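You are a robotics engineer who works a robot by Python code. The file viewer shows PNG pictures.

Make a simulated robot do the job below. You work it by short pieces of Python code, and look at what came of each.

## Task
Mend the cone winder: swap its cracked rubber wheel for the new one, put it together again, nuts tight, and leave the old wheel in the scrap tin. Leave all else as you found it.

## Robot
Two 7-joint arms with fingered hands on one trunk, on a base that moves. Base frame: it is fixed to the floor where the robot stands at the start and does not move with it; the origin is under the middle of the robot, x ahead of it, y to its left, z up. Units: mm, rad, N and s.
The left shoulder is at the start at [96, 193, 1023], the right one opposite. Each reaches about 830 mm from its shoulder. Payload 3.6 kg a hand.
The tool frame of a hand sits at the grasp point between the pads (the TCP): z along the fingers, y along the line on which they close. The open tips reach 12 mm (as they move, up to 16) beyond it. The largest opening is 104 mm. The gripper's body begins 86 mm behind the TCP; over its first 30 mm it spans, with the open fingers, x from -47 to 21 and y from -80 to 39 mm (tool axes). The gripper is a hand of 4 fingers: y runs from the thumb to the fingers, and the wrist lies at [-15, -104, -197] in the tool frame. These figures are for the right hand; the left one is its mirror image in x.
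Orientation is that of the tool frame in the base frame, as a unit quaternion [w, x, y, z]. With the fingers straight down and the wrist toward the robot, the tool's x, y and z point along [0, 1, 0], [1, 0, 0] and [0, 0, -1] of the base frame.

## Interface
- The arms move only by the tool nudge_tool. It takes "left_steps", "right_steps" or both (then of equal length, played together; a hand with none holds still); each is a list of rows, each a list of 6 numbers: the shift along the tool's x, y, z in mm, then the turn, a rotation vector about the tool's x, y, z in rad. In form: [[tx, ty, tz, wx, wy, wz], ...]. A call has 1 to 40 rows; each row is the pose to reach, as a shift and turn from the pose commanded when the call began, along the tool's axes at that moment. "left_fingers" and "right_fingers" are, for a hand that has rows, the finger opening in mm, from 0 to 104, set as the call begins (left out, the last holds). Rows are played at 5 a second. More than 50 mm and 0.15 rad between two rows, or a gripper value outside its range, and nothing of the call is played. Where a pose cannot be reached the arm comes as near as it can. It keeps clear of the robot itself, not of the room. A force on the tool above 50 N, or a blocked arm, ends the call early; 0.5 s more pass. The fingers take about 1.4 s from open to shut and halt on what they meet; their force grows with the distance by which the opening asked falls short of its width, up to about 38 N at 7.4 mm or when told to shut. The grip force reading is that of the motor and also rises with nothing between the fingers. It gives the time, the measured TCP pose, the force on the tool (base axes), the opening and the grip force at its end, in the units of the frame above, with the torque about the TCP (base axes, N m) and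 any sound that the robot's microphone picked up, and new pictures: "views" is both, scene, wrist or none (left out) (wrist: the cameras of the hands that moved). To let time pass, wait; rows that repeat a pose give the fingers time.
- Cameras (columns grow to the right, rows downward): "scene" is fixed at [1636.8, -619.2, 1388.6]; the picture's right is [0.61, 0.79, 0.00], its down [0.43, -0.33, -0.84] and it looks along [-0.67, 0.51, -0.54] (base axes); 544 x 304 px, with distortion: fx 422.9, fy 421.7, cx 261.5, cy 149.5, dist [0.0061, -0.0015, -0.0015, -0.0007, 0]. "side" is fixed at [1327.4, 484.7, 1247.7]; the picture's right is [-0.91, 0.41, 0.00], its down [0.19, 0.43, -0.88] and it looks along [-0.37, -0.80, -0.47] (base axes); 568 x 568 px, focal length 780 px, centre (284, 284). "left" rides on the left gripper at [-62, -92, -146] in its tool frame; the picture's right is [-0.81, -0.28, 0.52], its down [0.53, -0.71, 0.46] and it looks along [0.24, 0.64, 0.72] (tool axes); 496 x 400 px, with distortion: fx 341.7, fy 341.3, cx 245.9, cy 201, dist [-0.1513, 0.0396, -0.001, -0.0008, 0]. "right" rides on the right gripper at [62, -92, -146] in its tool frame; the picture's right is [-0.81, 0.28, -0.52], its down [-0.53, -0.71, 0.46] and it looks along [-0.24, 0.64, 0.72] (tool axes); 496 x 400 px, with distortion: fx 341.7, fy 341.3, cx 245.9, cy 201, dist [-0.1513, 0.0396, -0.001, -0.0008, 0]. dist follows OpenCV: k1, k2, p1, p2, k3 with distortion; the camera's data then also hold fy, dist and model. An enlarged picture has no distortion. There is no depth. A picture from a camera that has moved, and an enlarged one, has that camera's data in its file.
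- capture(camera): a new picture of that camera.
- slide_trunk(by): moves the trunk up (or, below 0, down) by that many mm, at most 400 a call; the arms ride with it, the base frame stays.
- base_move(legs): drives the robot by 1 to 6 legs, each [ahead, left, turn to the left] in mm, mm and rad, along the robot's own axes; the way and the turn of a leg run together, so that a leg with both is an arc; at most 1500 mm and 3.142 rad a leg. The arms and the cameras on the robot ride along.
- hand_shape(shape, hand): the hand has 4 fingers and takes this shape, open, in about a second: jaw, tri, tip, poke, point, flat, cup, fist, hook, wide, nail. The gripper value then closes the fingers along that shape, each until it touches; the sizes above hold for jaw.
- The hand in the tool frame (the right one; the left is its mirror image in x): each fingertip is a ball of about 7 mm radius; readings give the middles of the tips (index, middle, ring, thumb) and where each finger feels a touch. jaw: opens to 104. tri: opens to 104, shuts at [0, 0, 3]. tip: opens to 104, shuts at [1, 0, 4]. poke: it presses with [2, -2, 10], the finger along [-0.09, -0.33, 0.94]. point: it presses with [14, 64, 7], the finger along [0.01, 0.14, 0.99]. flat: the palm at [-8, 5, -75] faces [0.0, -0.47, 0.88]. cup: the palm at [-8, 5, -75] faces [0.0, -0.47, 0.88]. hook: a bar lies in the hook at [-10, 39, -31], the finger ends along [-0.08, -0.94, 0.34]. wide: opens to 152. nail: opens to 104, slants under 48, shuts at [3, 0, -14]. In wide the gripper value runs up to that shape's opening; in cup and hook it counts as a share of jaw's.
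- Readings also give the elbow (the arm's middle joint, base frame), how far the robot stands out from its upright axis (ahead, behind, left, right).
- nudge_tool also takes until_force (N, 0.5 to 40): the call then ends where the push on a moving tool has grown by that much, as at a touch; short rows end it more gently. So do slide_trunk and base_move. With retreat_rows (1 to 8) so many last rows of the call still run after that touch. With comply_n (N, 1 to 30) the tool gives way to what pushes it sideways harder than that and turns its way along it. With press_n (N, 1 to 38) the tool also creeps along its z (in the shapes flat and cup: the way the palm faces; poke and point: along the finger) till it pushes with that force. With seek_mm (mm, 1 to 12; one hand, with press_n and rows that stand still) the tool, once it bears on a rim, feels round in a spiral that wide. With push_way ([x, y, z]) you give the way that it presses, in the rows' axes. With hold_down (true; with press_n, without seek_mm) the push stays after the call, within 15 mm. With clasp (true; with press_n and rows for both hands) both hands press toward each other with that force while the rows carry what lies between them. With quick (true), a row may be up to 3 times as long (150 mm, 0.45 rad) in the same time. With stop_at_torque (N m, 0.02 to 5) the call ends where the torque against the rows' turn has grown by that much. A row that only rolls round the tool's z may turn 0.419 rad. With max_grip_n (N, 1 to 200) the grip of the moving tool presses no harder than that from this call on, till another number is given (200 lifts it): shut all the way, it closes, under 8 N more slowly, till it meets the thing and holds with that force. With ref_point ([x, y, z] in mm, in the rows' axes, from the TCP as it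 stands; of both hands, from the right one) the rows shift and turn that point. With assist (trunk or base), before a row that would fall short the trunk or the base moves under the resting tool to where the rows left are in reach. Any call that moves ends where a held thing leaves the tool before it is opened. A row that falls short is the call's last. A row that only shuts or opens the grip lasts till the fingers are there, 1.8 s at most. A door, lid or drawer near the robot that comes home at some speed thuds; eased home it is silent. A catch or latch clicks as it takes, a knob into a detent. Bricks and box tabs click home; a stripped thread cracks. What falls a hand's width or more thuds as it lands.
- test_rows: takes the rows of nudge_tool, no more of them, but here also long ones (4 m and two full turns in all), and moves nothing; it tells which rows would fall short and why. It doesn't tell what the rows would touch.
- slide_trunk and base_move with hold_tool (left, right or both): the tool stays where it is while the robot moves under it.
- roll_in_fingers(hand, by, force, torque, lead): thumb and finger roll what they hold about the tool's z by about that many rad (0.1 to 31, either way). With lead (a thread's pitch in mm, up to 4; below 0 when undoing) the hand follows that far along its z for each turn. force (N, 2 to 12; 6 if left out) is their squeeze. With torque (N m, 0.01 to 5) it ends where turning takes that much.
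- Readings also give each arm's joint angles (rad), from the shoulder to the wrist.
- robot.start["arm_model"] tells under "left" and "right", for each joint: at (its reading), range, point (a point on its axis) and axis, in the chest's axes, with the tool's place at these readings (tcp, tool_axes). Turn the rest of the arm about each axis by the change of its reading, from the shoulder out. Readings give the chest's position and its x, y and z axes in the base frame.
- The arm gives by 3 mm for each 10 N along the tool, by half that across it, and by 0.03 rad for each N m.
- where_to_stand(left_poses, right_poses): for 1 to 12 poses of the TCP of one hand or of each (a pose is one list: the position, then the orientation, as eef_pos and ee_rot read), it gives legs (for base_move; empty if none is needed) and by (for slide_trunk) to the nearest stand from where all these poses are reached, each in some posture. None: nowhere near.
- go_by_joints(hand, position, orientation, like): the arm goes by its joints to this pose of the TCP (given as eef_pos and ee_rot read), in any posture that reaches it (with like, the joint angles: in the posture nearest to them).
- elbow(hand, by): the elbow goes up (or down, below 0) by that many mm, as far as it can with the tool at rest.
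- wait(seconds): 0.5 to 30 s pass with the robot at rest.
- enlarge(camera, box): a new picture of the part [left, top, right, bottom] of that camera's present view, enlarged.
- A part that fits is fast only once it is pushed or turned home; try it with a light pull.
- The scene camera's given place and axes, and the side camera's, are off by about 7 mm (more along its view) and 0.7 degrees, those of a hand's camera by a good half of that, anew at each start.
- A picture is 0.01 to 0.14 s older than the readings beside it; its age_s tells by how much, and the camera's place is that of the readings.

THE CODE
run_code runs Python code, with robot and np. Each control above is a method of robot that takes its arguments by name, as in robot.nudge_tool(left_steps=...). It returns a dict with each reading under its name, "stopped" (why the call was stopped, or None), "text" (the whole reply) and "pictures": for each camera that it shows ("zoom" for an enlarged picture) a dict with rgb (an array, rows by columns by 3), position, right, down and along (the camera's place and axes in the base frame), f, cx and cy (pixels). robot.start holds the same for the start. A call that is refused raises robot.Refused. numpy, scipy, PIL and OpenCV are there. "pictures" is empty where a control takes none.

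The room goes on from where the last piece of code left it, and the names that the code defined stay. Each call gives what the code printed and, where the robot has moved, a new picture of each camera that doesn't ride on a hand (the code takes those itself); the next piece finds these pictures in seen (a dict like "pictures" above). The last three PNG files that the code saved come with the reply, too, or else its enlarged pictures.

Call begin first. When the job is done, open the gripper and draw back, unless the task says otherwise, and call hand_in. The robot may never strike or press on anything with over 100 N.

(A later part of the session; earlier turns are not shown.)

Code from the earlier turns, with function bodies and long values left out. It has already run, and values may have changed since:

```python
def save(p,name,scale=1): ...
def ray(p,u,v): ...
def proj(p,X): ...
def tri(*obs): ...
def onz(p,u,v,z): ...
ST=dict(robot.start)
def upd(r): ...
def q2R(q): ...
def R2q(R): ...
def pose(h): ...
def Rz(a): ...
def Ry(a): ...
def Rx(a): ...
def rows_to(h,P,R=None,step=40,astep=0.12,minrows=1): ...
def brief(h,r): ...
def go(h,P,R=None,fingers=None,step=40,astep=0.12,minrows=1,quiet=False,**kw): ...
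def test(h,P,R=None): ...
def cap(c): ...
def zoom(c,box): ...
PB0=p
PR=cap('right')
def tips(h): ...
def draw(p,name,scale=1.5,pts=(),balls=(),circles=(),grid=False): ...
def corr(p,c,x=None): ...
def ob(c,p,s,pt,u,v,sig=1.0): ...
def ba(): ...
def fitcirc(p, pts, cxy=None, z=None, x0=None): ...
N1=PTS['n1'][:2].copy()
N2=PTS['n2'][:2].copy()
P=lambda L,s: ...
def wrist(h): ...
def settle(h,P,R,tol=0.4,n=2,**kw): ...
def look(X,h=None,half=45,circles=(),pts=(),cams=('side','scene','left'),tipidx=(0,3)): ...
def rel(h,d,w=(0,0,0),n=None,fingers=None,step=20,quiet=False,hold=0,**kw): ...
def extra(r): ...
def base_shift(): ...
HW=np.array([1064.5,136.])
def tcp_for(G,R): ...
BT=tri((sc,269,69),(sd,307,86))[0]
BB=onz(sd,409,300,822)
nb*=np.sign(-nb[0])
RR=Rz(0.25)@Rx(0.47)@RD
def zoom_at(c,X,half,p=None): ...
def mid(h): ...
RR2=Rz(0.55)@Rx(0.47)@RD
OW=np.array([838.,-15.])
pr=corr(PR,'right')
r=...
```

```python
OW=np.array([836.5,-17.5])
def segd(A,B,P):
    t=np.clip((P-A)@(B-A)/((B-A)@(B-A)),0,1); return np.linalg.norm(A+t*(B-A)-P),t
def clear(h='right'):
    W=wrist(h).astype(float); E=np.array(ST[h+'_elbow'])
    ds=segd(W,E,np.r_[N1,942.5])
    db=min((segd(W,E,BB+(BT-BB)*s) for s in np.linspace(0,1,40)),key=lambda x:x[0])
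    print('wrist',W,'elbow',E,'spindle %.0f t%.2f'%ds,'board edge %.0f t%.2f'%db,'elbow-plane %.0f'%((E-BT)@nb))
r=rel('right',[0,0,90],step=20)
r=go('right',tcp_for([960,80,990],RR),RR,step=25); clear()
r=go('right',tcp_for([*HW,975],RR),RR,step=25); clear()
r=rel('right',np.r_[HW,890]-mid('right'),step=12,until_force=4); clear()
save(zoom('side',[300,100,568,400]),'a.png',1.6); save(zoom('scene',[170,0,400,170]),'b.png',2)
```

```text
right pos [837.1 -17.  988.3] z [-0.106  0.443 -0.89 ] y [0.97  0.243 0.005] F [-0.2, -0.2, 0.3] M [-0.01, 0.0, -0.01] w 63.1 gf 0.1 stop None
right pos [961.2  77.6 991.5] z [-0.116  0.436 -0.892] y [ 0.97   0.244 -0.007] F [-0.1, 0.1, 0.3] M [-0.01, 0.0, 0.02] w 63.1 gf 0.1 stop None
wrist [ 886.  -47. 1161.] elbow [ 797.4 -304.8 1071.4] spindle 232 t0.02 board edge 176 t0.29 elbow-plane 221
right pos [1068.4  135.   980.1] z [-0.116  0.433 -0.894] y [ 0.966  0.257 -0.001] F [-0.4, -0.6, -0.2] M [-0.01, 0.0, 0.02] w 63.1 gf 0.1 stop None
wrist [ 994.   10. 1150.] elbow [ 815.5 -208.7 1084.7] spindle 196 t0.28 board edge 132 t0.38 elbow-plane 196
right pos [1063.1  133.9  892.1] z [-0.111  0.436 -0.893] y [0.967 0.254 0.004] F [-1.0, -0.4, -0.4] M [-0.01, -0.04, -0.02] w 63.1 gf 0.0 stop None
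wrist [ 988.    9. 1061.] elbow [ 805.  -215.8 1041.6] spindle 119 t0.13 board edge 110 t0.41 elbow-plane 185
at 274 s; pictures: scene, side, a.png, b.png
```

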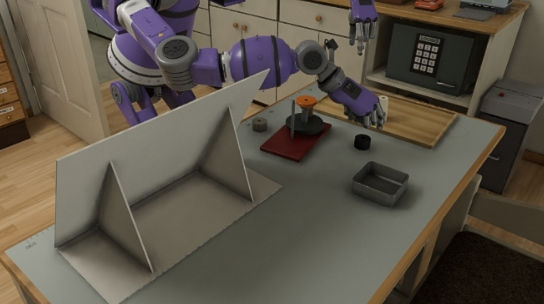

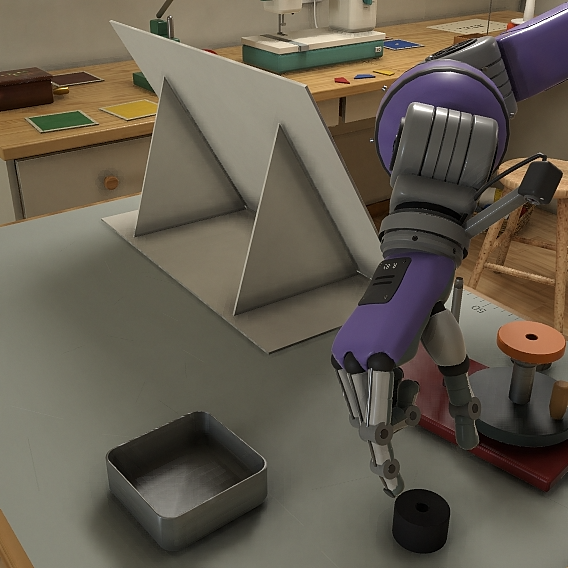

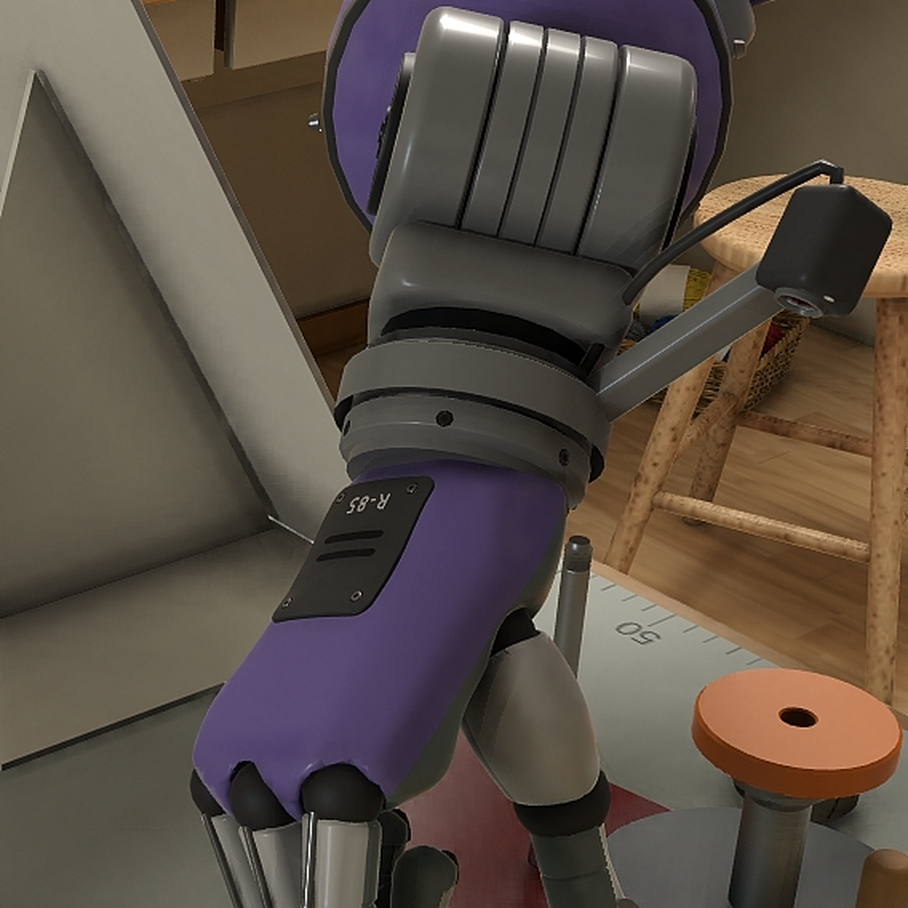

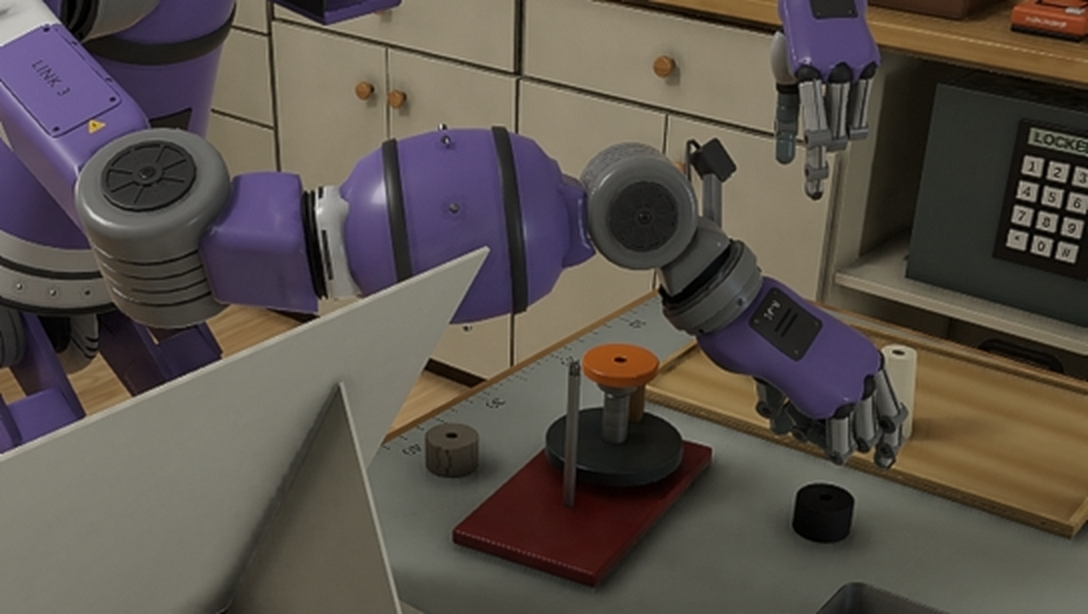

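```python
r=rel('right',np.r_[HW,855]-mid('right'),step=7,until_force=3); clear()
d=np.r_[HW,838]-mid('right'); d[:2]*=0.6
r=rel('right',d,step=4,until_force=3); clear(); print(mid('right'))
L=look(np.r_[HW,845],'right',half=50,circles=[(np.r_[HW,845],20)],cams=('side','scene','right'))
```

```text
right pos [1065.7  135.2  858.3] z [-0.111  0.436 -0.893] y [0.967 0.254 0.004] F [-0.6, 0.1, -0.8] M [0.0, 0.02, -0.03] w 63.1 gf 0.1 stop None
wrist [ 990.   10. 1027.] elbow [ 797.7 -209.9 1027.1] spindle 88 t0.12 board edge 104 t0.44 elbow-plane 183
right pos [1066.1  134.7  840.8] z [-0.112  0.435 -0.893] y [0.967 0.254 0.003] F [0.2, 0.8, -0.4] M [-0.01, 0.03, 0.04] w 63.1 gf 0.1 stop None
wrist [ 991.   10. 1010.] elbow [ 793.8 -206.  1022.2] spindle 73 t0.11 board edge 102 t0.44 elbow-plane 183
[1065.449  136.223  837.762]
at 277 s; pictures: scene, side, a.png, b.png, c.png
```

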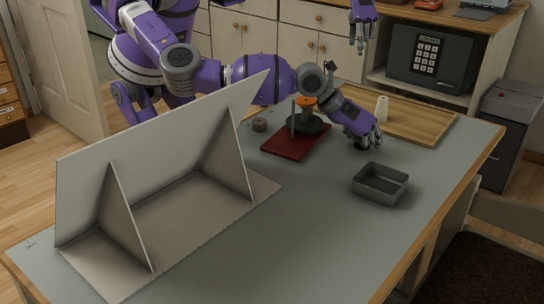

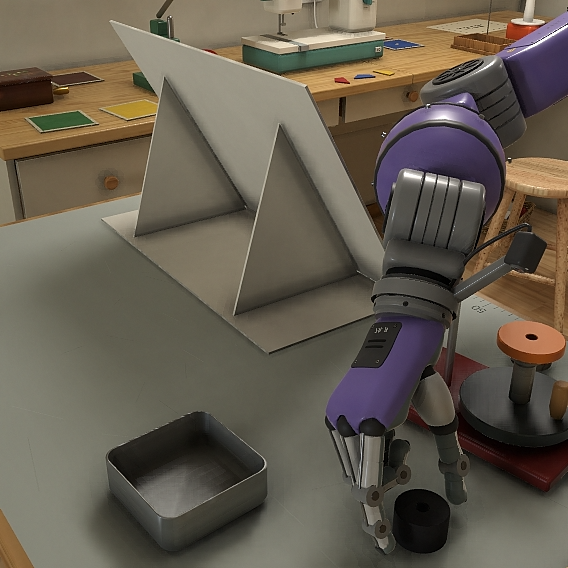

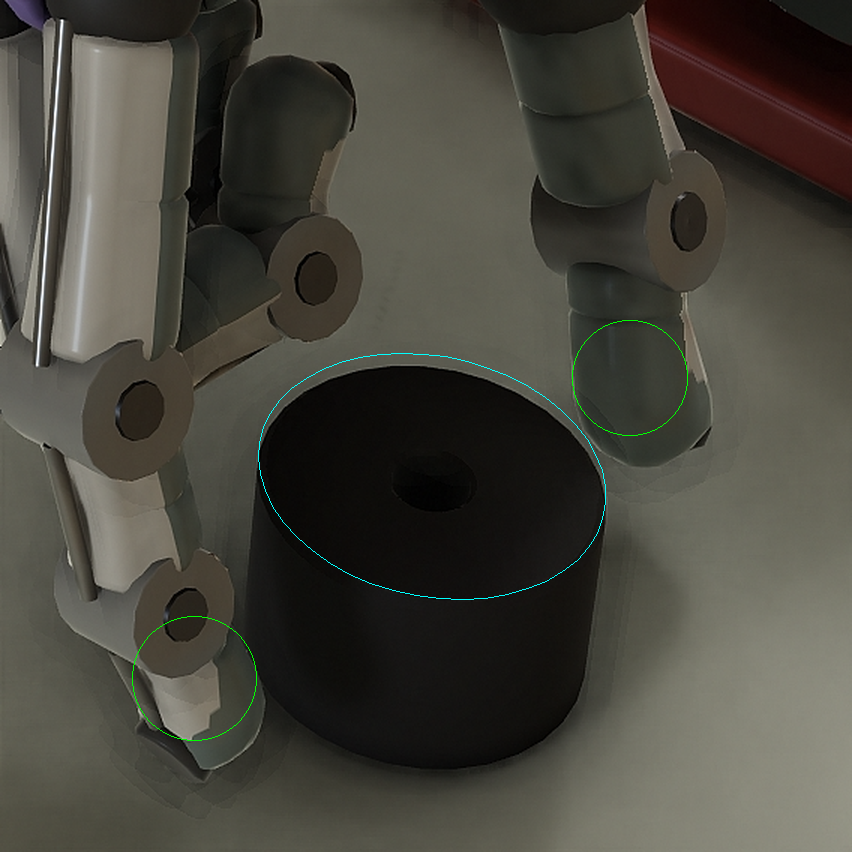

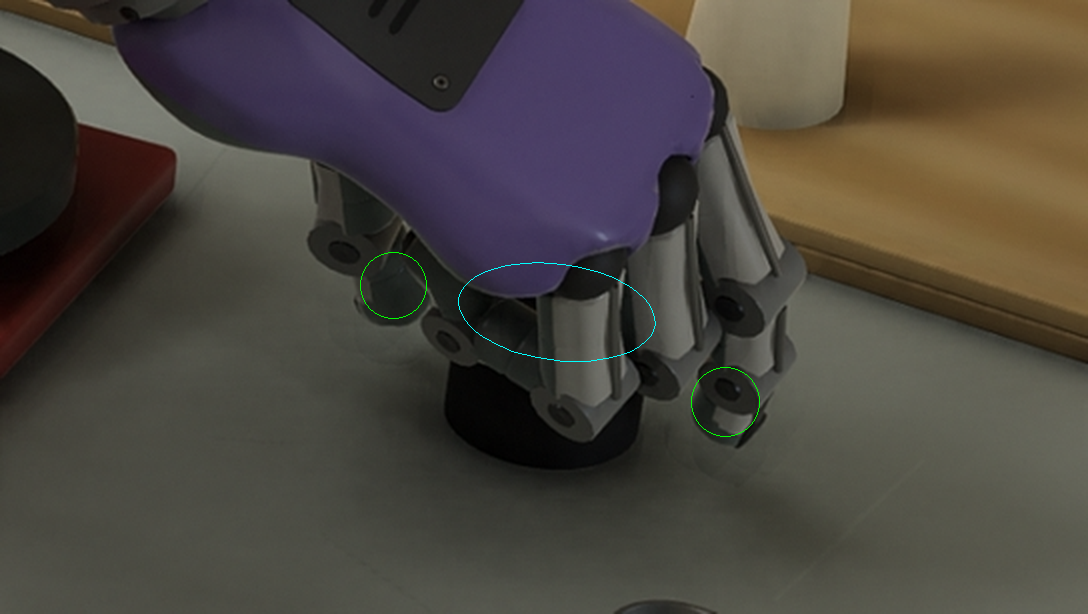

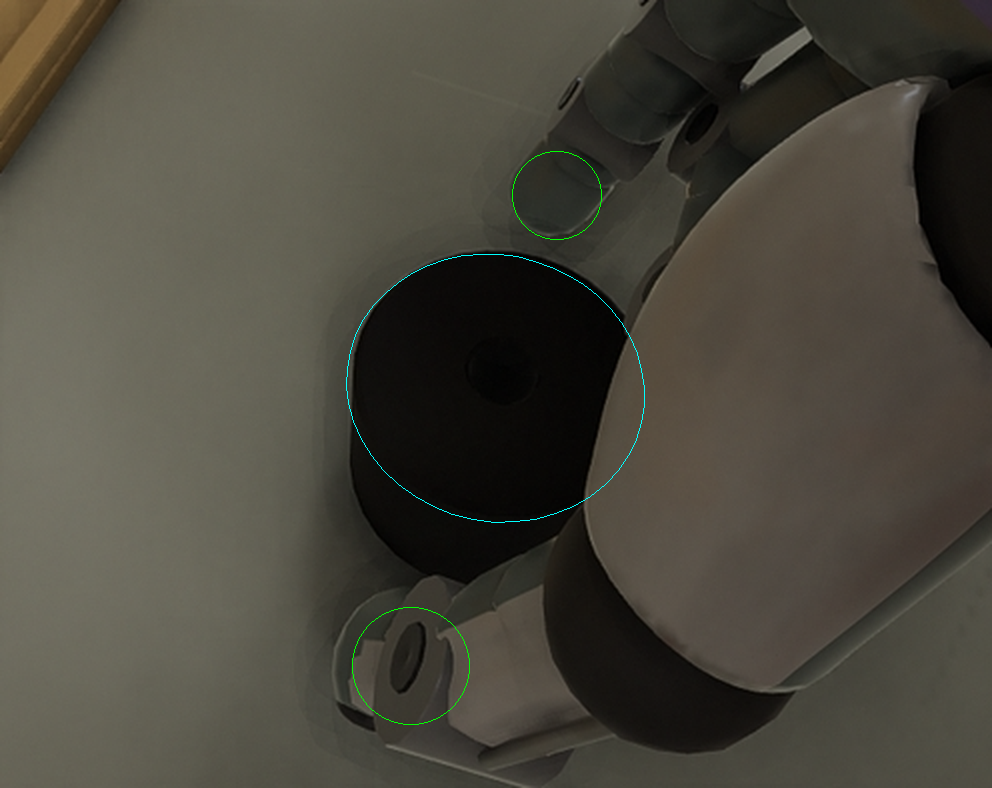

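```python
r=rel('right',[0.2,-0.7,0.5])
r=rel('right',[0,0,0],fingers=0,max_grip_n=12,hold=3)
print(mid('right'))
r=rel('right',[0,0,20],step=5)
r=rel('right',[0,0,125],step=15)
r=go('right',tcp_for([N1[0]+1.5,N1[1],980],RR),RR,step=20); clear()
r=rel('right',[0,0,-10],step=5,until_force=3); print(mid('right'))
L=look(np.r_[N1,958],'right',half=40,circles=[(np.r_[N1,978],20),(np.r_[N1,952],20)],cams=('side','scene','right'))
```

```text
right pos [1064.8  135.   841.8] z [-0.111  0.436 -0.893] y [0.967 0.254 0.004] F [1.1, 0.9, -0.2] M [0.0, 0.0, -0.02] w 63.1 gf 0.0 stop None
right pos [1064.8  135.1  841.6] z [-0.111  0.436 -0.893] y [0.967 0.254 0.004] F [0.1, 0.0, 0.7] M [-0.02, 0.03, 0.0] w 32.0 gf 11.6 stop None
   > left_mean force: [0.02, -0.13, -0.23]
   > right_mean force: [0.1, -0.08, 0.11]
   > right_touch: [[-1.1, 18.5, 3.5], -, -, [-1.0, -21.5, 2.0]]
[1062.101  135.972  839.001]
right pos [1064.9  134.9  861.1] z [-0.111  0.436 -0.893] y [0.967 0.254 0.004] F [-0.5, -0.1, -0.6] M [0.01, -0.02, -0.02] w 32.0 gf 11.9 stop None
   > right_touch: [[-1.1, 18.1, 3.4], -, -, [-1.0, -21.9, 1.6]]
right pos [1065.2  134.9  985.8] z [-0.112  0.435 -0.893] y [0.967 0.254 0.003] F [0.3, 0.2, -0.2] M [-0.05, -0.02, -0.02] w 32.0 gf 11.6 stop None
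   > right_touch: [[-1.6, 18.1, 4.0], -, -, [-0.5, -21.8, 1.8]]
right pos [951.7  -1.1 984.8] z [-0.11   0.442 -0.89 ] y [0.968 0.25  0.004] F [-0.4, -1.2, 0.0] M [0.0, 0.02, 0.01] w 32.0 gf 12.6 stop None
wrist [ 876. -127. 1153.] elbow [ 762.6 -378.3 1067.4] spindle 257 t0.00 board edge 170 t0.00 elbow-plane 261
right pos [951.   -1.  974.9] z [-0.109  0.443 -0.89 ] y [0.97  0.242 0.002] F [-0.4, 0.2, 0.3] M [-0.01, -0.02, -0.04] w 32.0 gf 11.3 stop None
   > right_touch: [[-0.5, 17.9, 4.1], -, -, [-1.2, -22.0, 1.7]]
[948.367  -0.339 972.067]
at 286 s; pictures: scene, side, a.png, b.png, c.png
```

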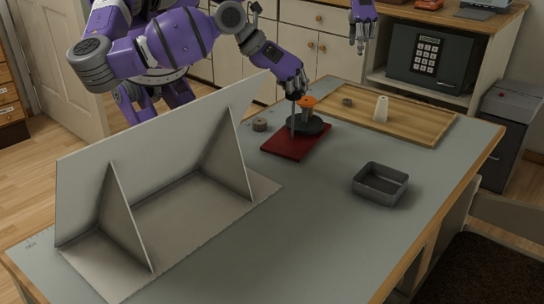

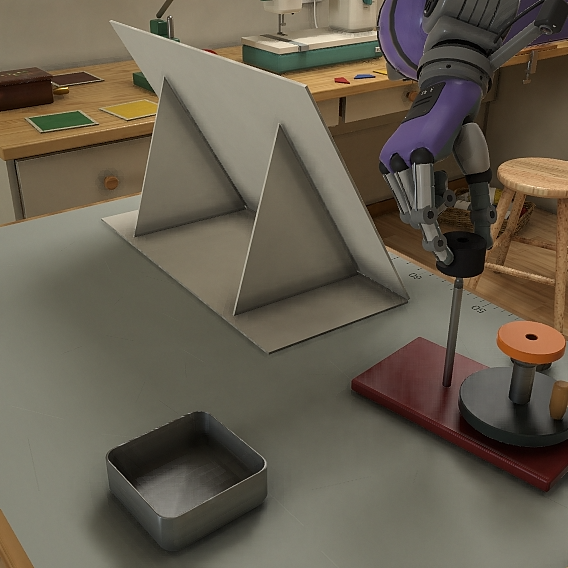

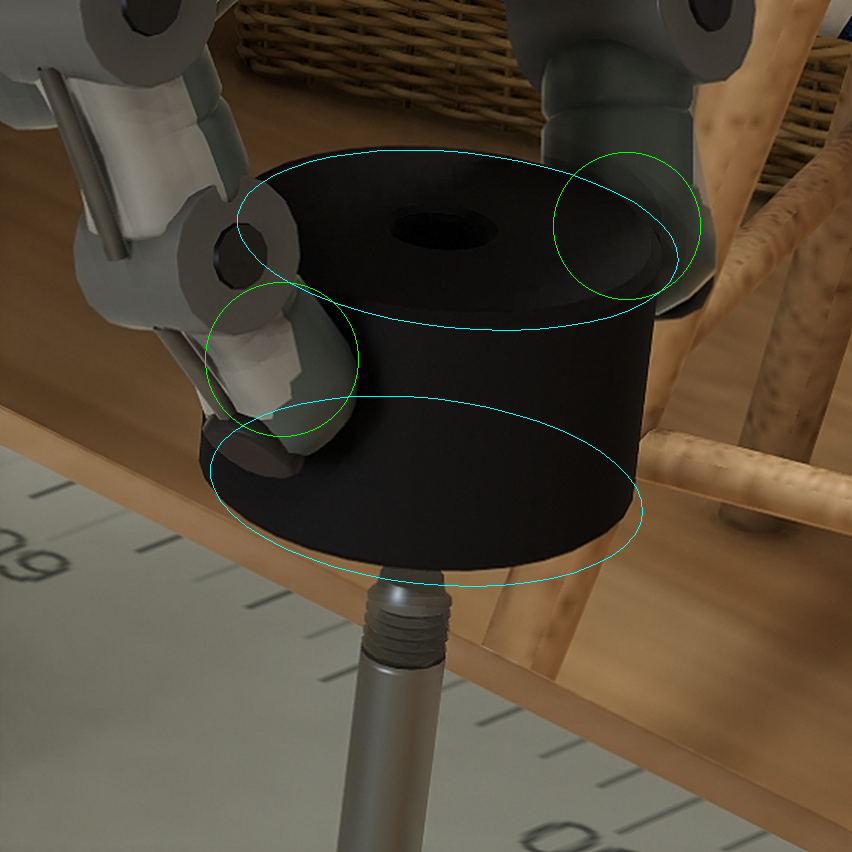

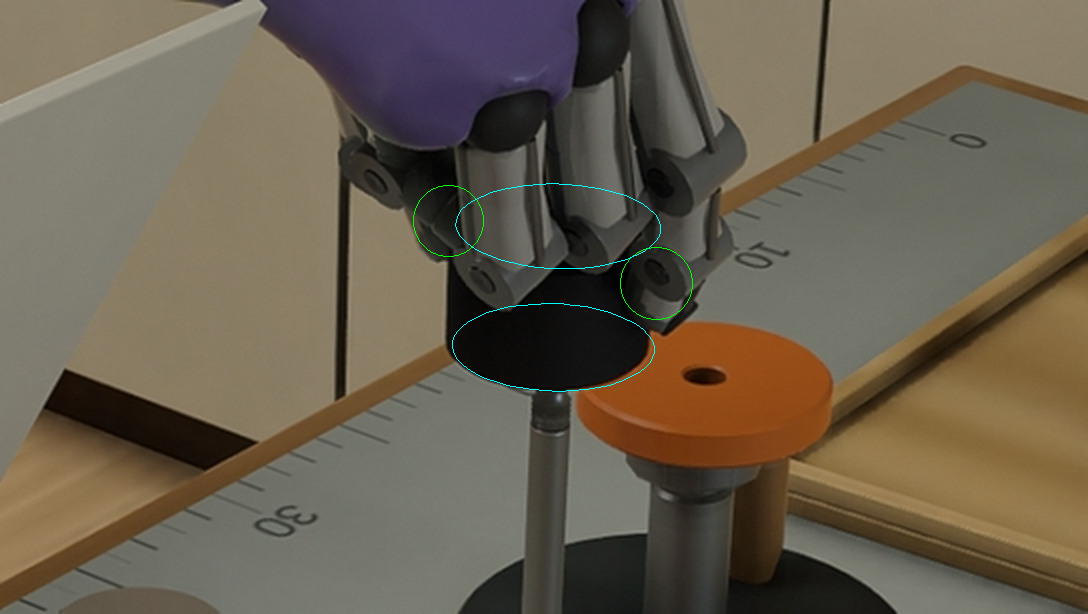

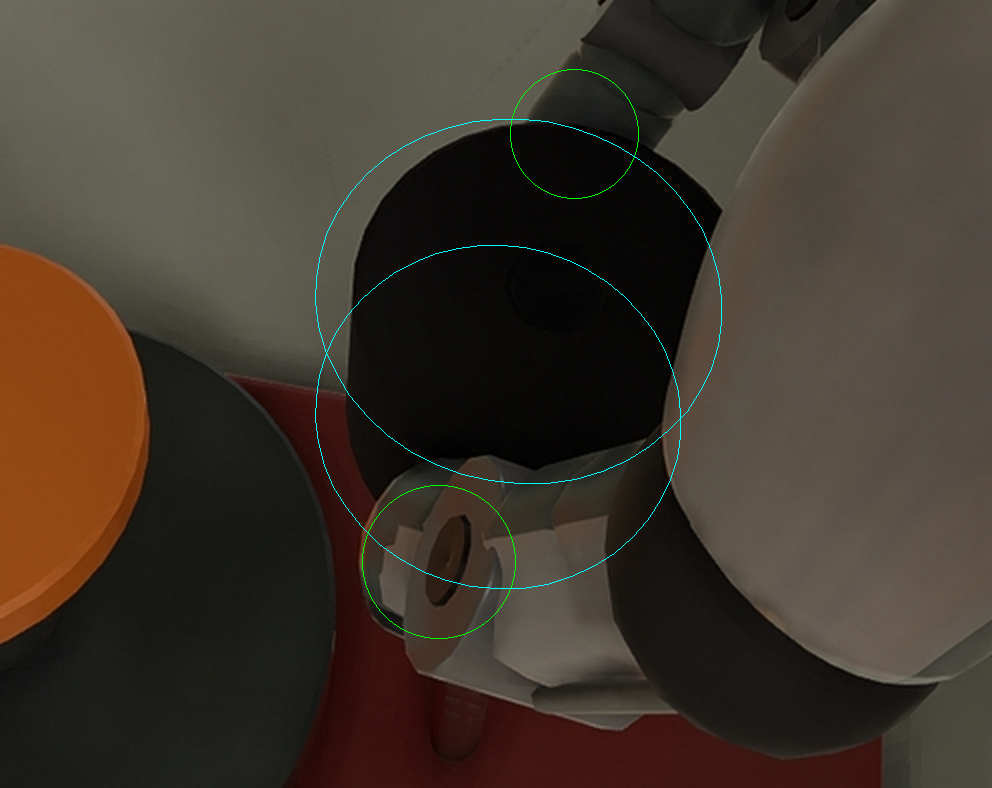

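```python
def lat(es,ec):
    # lateral errors (mm, to the right in the picture) in side and scene -> xy offset
    return np.linalg.solve(np.array([[-0.79,0.614],[0.669,0.743]]),[es,ec])
r=rel('right',[0.15,1.5,-5],n=2)
r=rel('right',[0,0,-20],n=14,until_force=3); print(mid('right'))
L=look(np.r_[N1,940],'right',half=40,circles=[(np.r_[N1,954],20),(np.r_[N1,928],20)],cams=('side','scene','right'))
```

```text
right pos [952.3  -0.5 969. ] z [-0.109  0.443 -0.89 ] y [0.97  0.242 0.002] F [-0.9, -0.1, -0.1] M [-0.01, 0.01, -0.01] w 32.0 gf 11.7 stop None
   > right_touch: [[-1.1, 18.3, 4.1], -, -, [-0.9, -21.8, 2.2]]
right pos [953.    1.4 949.9] z [-0.109  0.442 -0.89 ] y [0.97  0.243 0.002] F [-1.5, 1.2, 0.8] M [0.02, 0.04, -0.03] w 32.0 gf 12.2 stop None
   > right_touch: [[-0.7, 18.3, 4.6], -, -, [-0.2, -22.4, 2.5]]
[950.368   2.057 947.066]
at 290 s; pictures: scene, side, a.png, b.png, c.png
```

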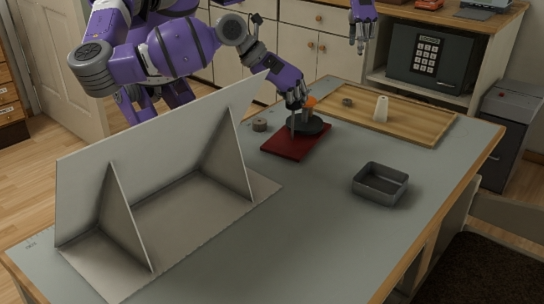

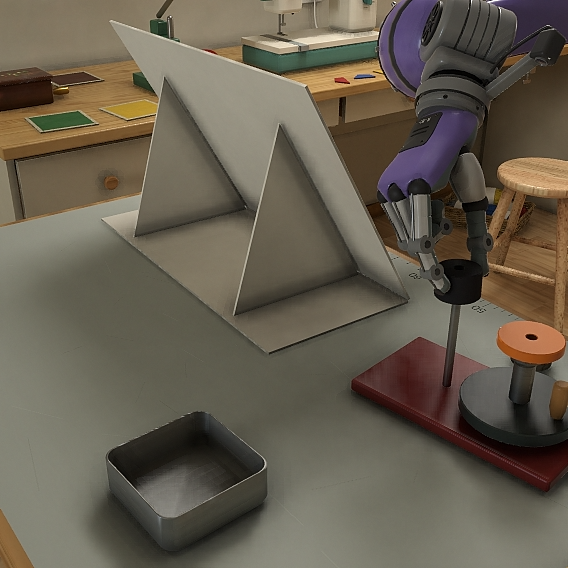

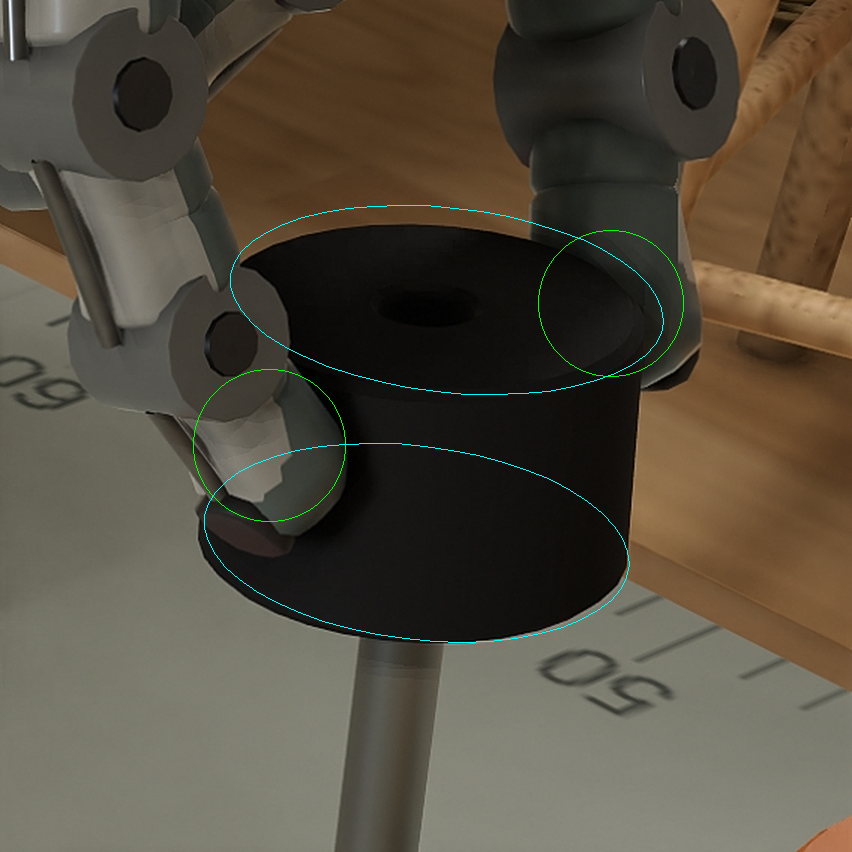

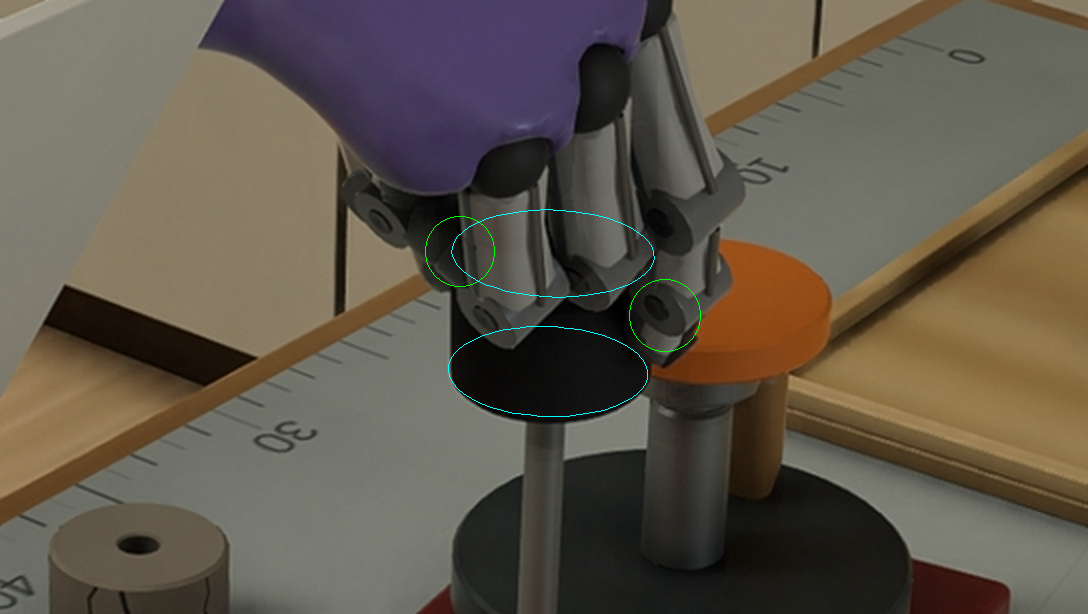

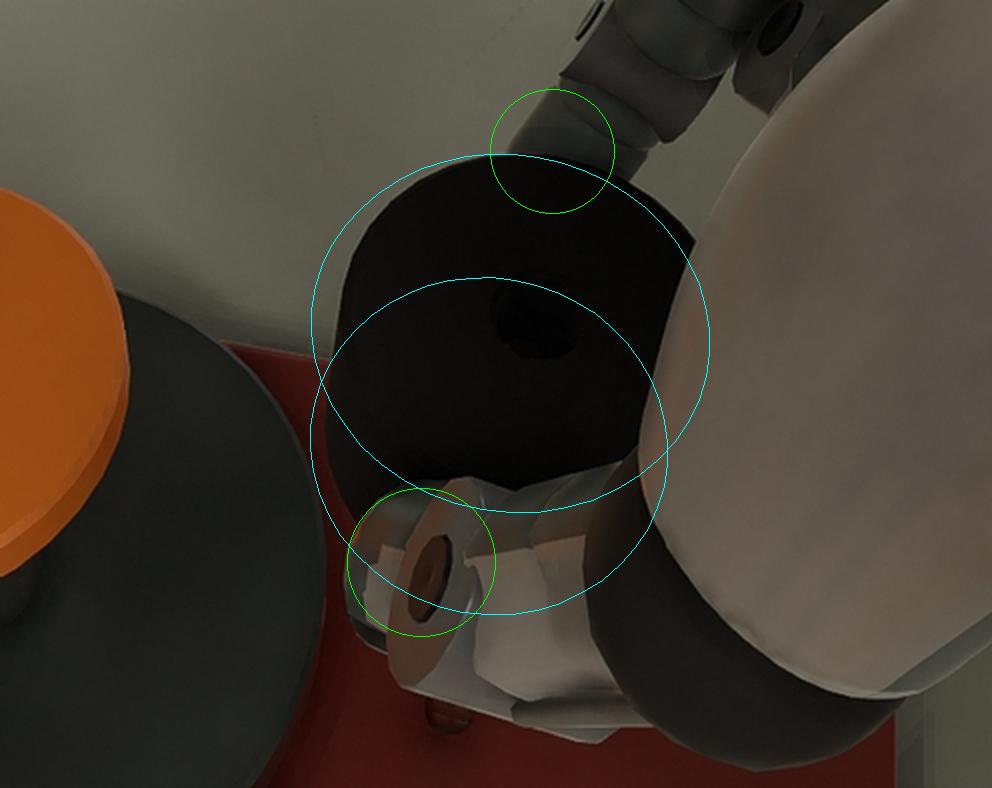

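```python
r=rel('right',[-0.6,0.5,-10],n=5,until_force=5)
for i in range(3):
    if r['stopped']: break
    r=rel('right',[0,0,-22],step=4,until_force=5)
print(mid('right'))
L=look(np.r_[N1,865],'right',half=40,circles=[(np.r_[N1,mid('right')[2]+7],20),(np.r_[N1,mid('right')[2]-19],20)],cams=('side','scene','right'))
```

```text
right pos [950.9   1.4 940.3] z [-0.109  0.443 -0.89 ] y [0.97  0.242 0.002] F [0.4, 0.8, 0.8] M [0.03, 0.0, 0.0] w 32.0 gf 12.0 stop None
   > right_touch: [[-1.4, 18.1, 3.5], -, -, [-2.0, -20.3, 2.5]]
right pos [950.8   0.2 917. ] z [-0.109  0.442 -0.89 ] y [0.97  0.243 0.002] F [-1.3, 1.2, -0.5] M [0.0, -0.01, 0.02] w 32.0 gf 12.1 stop None
   > right_touch: [[-1.7, 17.3, 4.6], -, -, [-2.4, -21.9, 2.2]]
right pos [952.6   1.6 894.4] z [-0.109  0.442 -0.89 ] y [0.97  0.243 0.002] F [-0.3, 0.6, 0.7] M [-0.02, -0.01, -0.01] w 32.0 gf 12.4 stop None
   > right_touch: [[-1.6, 17.3, 4.1], -, -, [-1.5, -22.0, 2.6]]
right pos [951.2   0.3 874.2] z [-0.109  0.443 -0.89 ] y [0.97  0.242 0.002] F [-0.5, 0.5, -0.2] M [-0.01, -0.02, -0.02] w 32.0 gf 11.9 stop None
   > right_touch: [[-1.5, 17.7, 4.5], -, -, [-1.6, -20.0, 1.4]]
[948.27    1.735 871.844]
at 296 s; pictures: scene, side, a.png, b.png, c.png
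```

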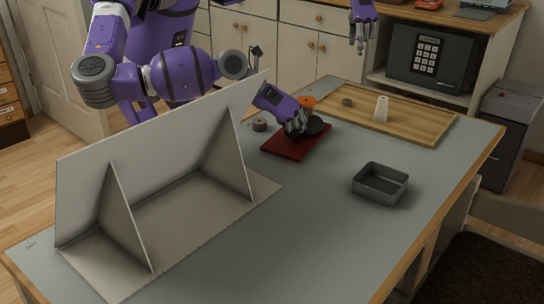

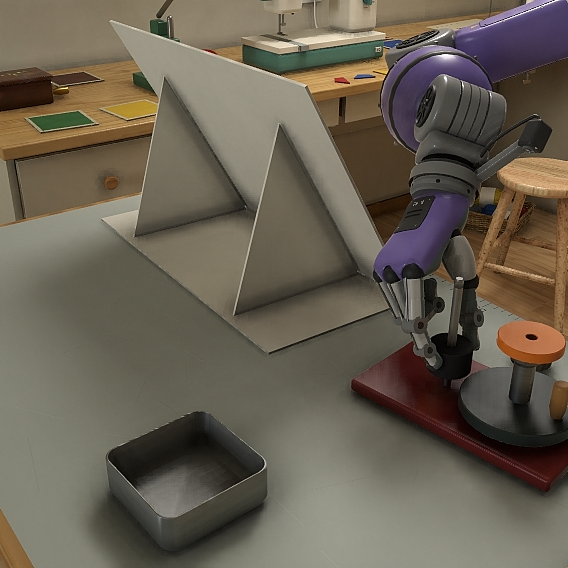

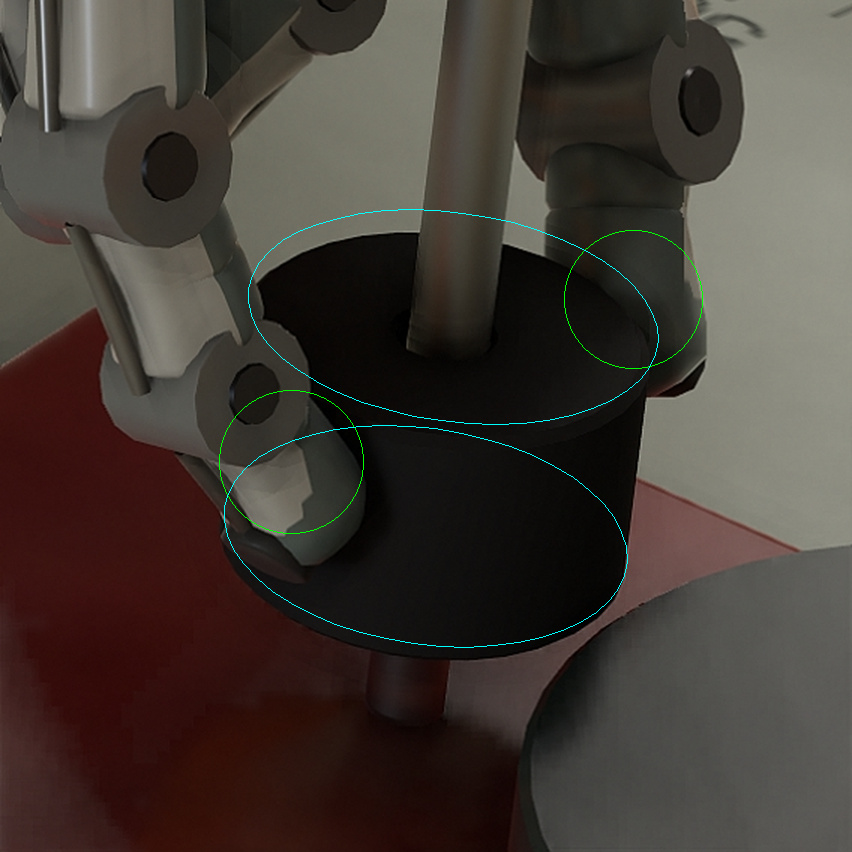

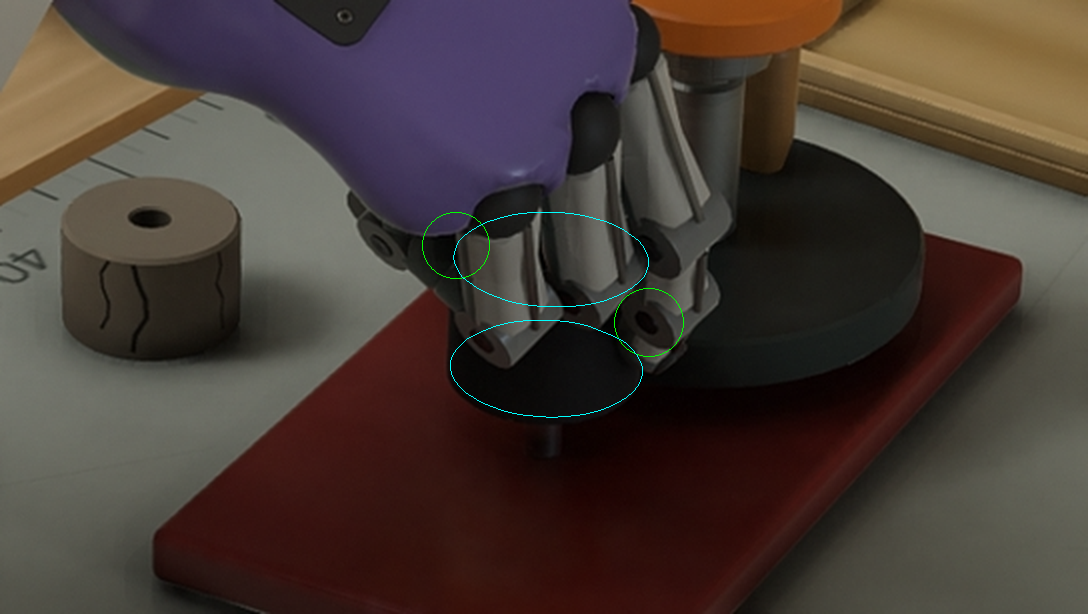

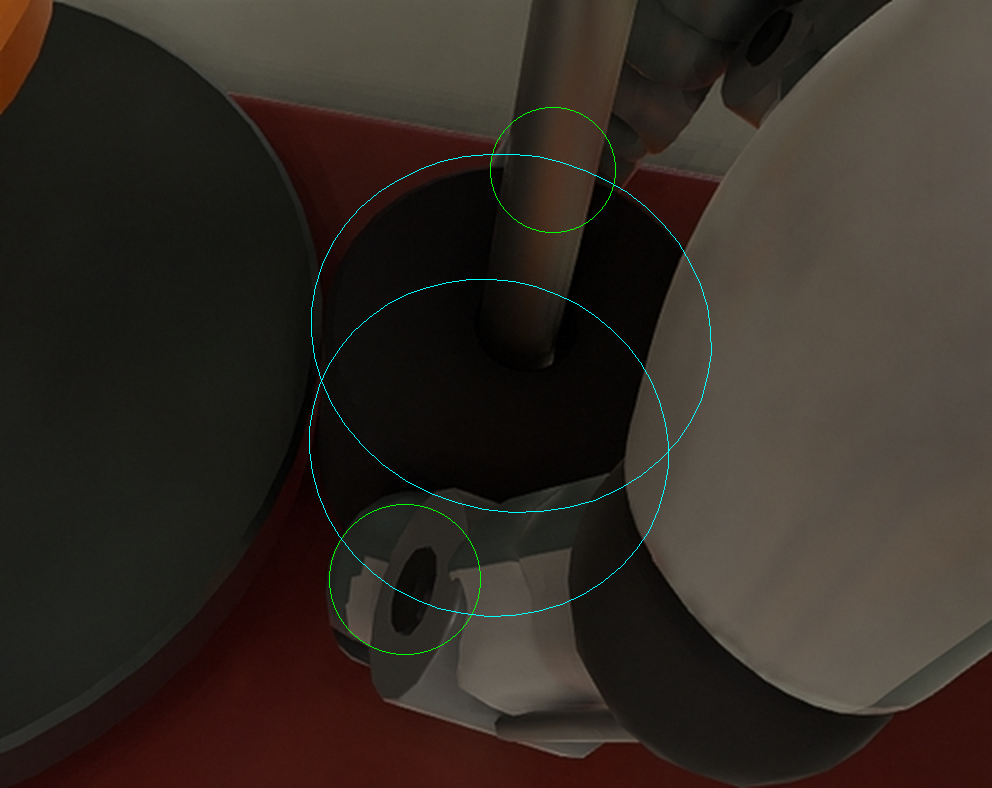

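```python
r=rel('right',[0,0,-26],n=18,until_force=4); print(mid('right'))
L=look(np.r_[N1,850],'right',half=40,circles=[(np.r_[N1,858.5],20),(np.r_[N1,833],20)],cams=('side','scene','right'))
```

```text
right pos [951.1   0.3 855. ] z [-0.109  0.443 -0.89 ] y [0.97  0.242 0.002] F [0.5, 0.1, 1.3] M [-0.01, 0.0, -0.02] w 32.4 gf 13.5 stop stopped in row 16 (right hand): the force on the tool changed by as much as was asked; the commanded pose now lies on the row's line, as far along as the tool got
   > right_touch: [[-0.9, 18.2, 3.5], -, -, [-1.6, -21.2, 1.5]]
   > stopped in row 16 (right hand): the force on the tool changed by as much as was asked; the commanded pose now lies on the row's line, as far along as the tool got
[948.963   1.246 852.192]
at 300 s; pictures: scene, side, a.png, b.png, c.png
```

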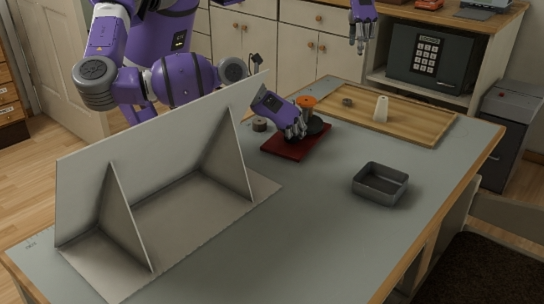

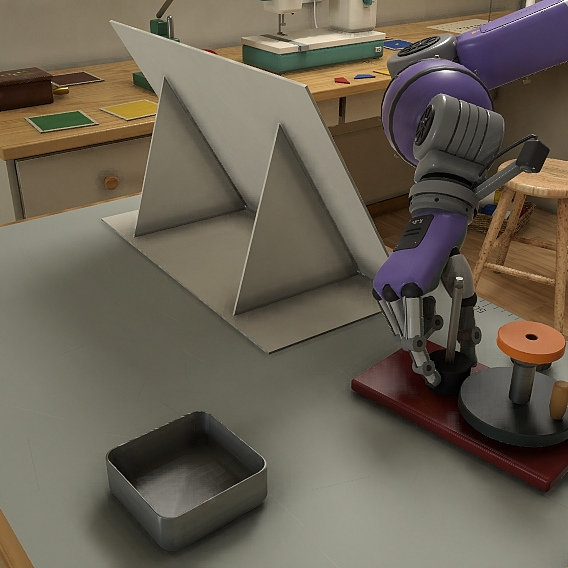

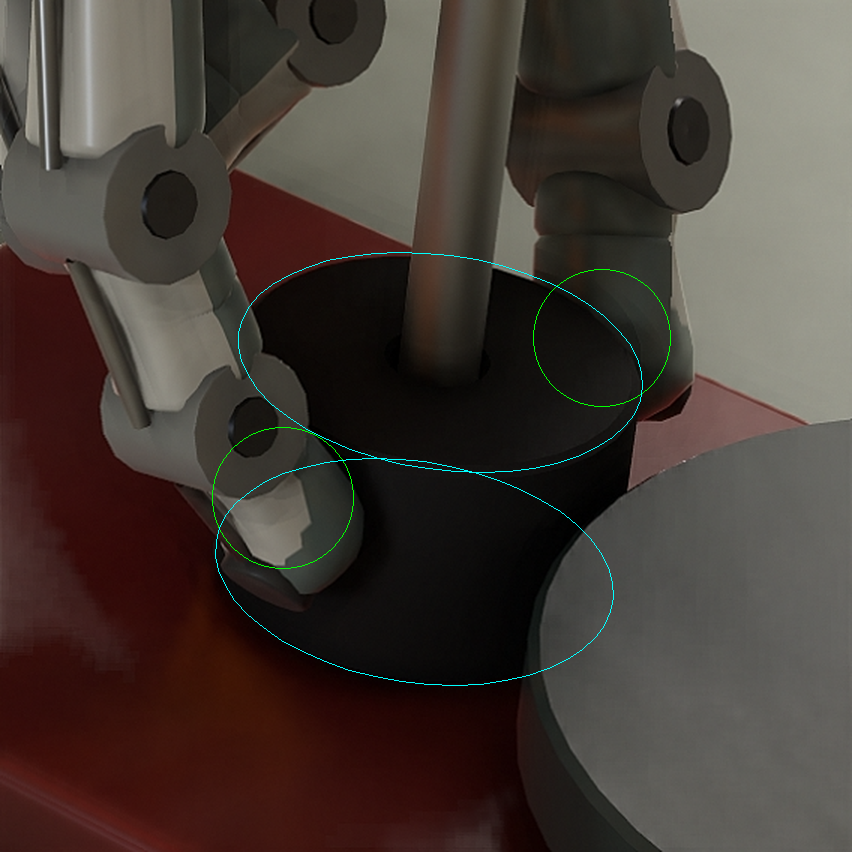

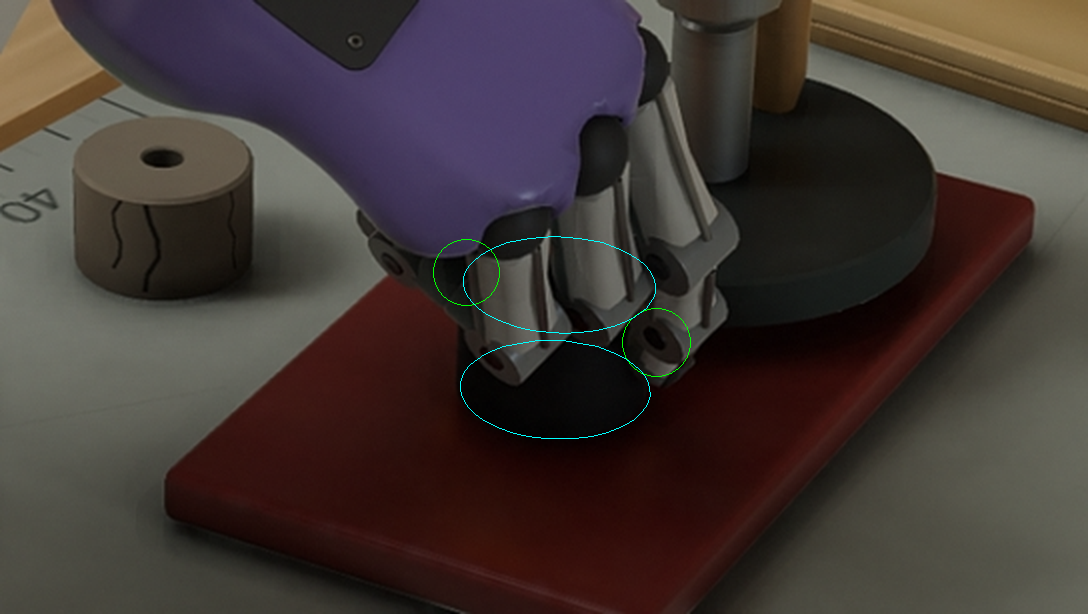

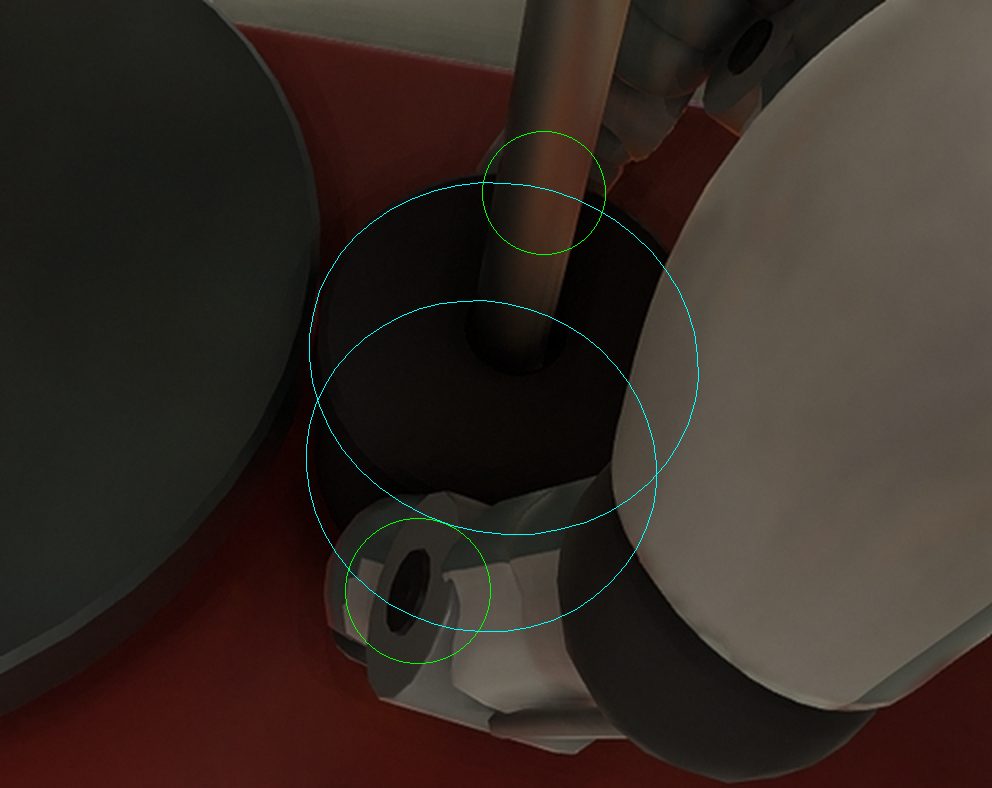

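```python
r=rel('right',[0,0,0],fingers=58,hold=2)
r=rel('right',[0,0,116],step=10,until_force=4)
DC=N2+np.array([-0.2,1.6])
r=go('right',tcp_for([*DC,965],RR2),RR2,step=20,astep=0.06,fingers=74)
r=rel('right',np.r_[DC,928]-mid('right'),step=8,until_force=3)
d=np.r_[DC,912.3]-mid('right'); d[:2]*=0.5
r=rel('right',d,step=4,until_force=3); print(mid('right'))
L=look(np.r_[DC,912],'right',half=50,circles=[(np.r_[DC,914.7],27)],cams=('side','scene','right'))
```

```text
right pos [952.2   0.1 854.9] z [-0.109  0.443 -0.89 ] y [0.97  0.242 0.002] F [0.2, -0.4, -0.7] M [0.03, 0.05, 0.01] w 59.1 gf 0.0 stop None
   > left_mean force: [0.04, 0.0, -0.04]
   > right_mean force: [0.14, 0.12, 0.51]
right pos [950.5   3.2 971.2] z [-0.109  0.443 -0.89 ] y [0.97  0.242 0.002] F [0.4, -0.4, -0.9] M [0.01, 0.02, -0.01] w 59.1 gf 0.0 stop None
right pos [925.6  63.5 967.6] z [-0.241  0.383 -0.892] y [ 0.849  0.528 -0.003] F [-0.3, 0.7, 0.2] M [0.01, 0.0, -0.02] w 76.0 gf 0.0 stop None
right pos [923.2  66.7 931.4] z [-0.239  0.387 -0.891] y [0.85  0.526 0.001] F [1.0, 0.5, -0.3] M [0.05, 0.05, 0.01] w 76.0 gf 0.0 stop None
right pos [923.2  65.8 915.3] z [-0.241  0.386 -0.89 ] y [ 0.851  0.525 -0.002] F [-0.7, -0.2, 0.3] M [0.01, 0.0, 0.0] w 76.0 gf 0.0 stop None
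[921.88   66.306 912.114]
at 312 s; pictures: scene, side, a.png, b.png, c.png
```

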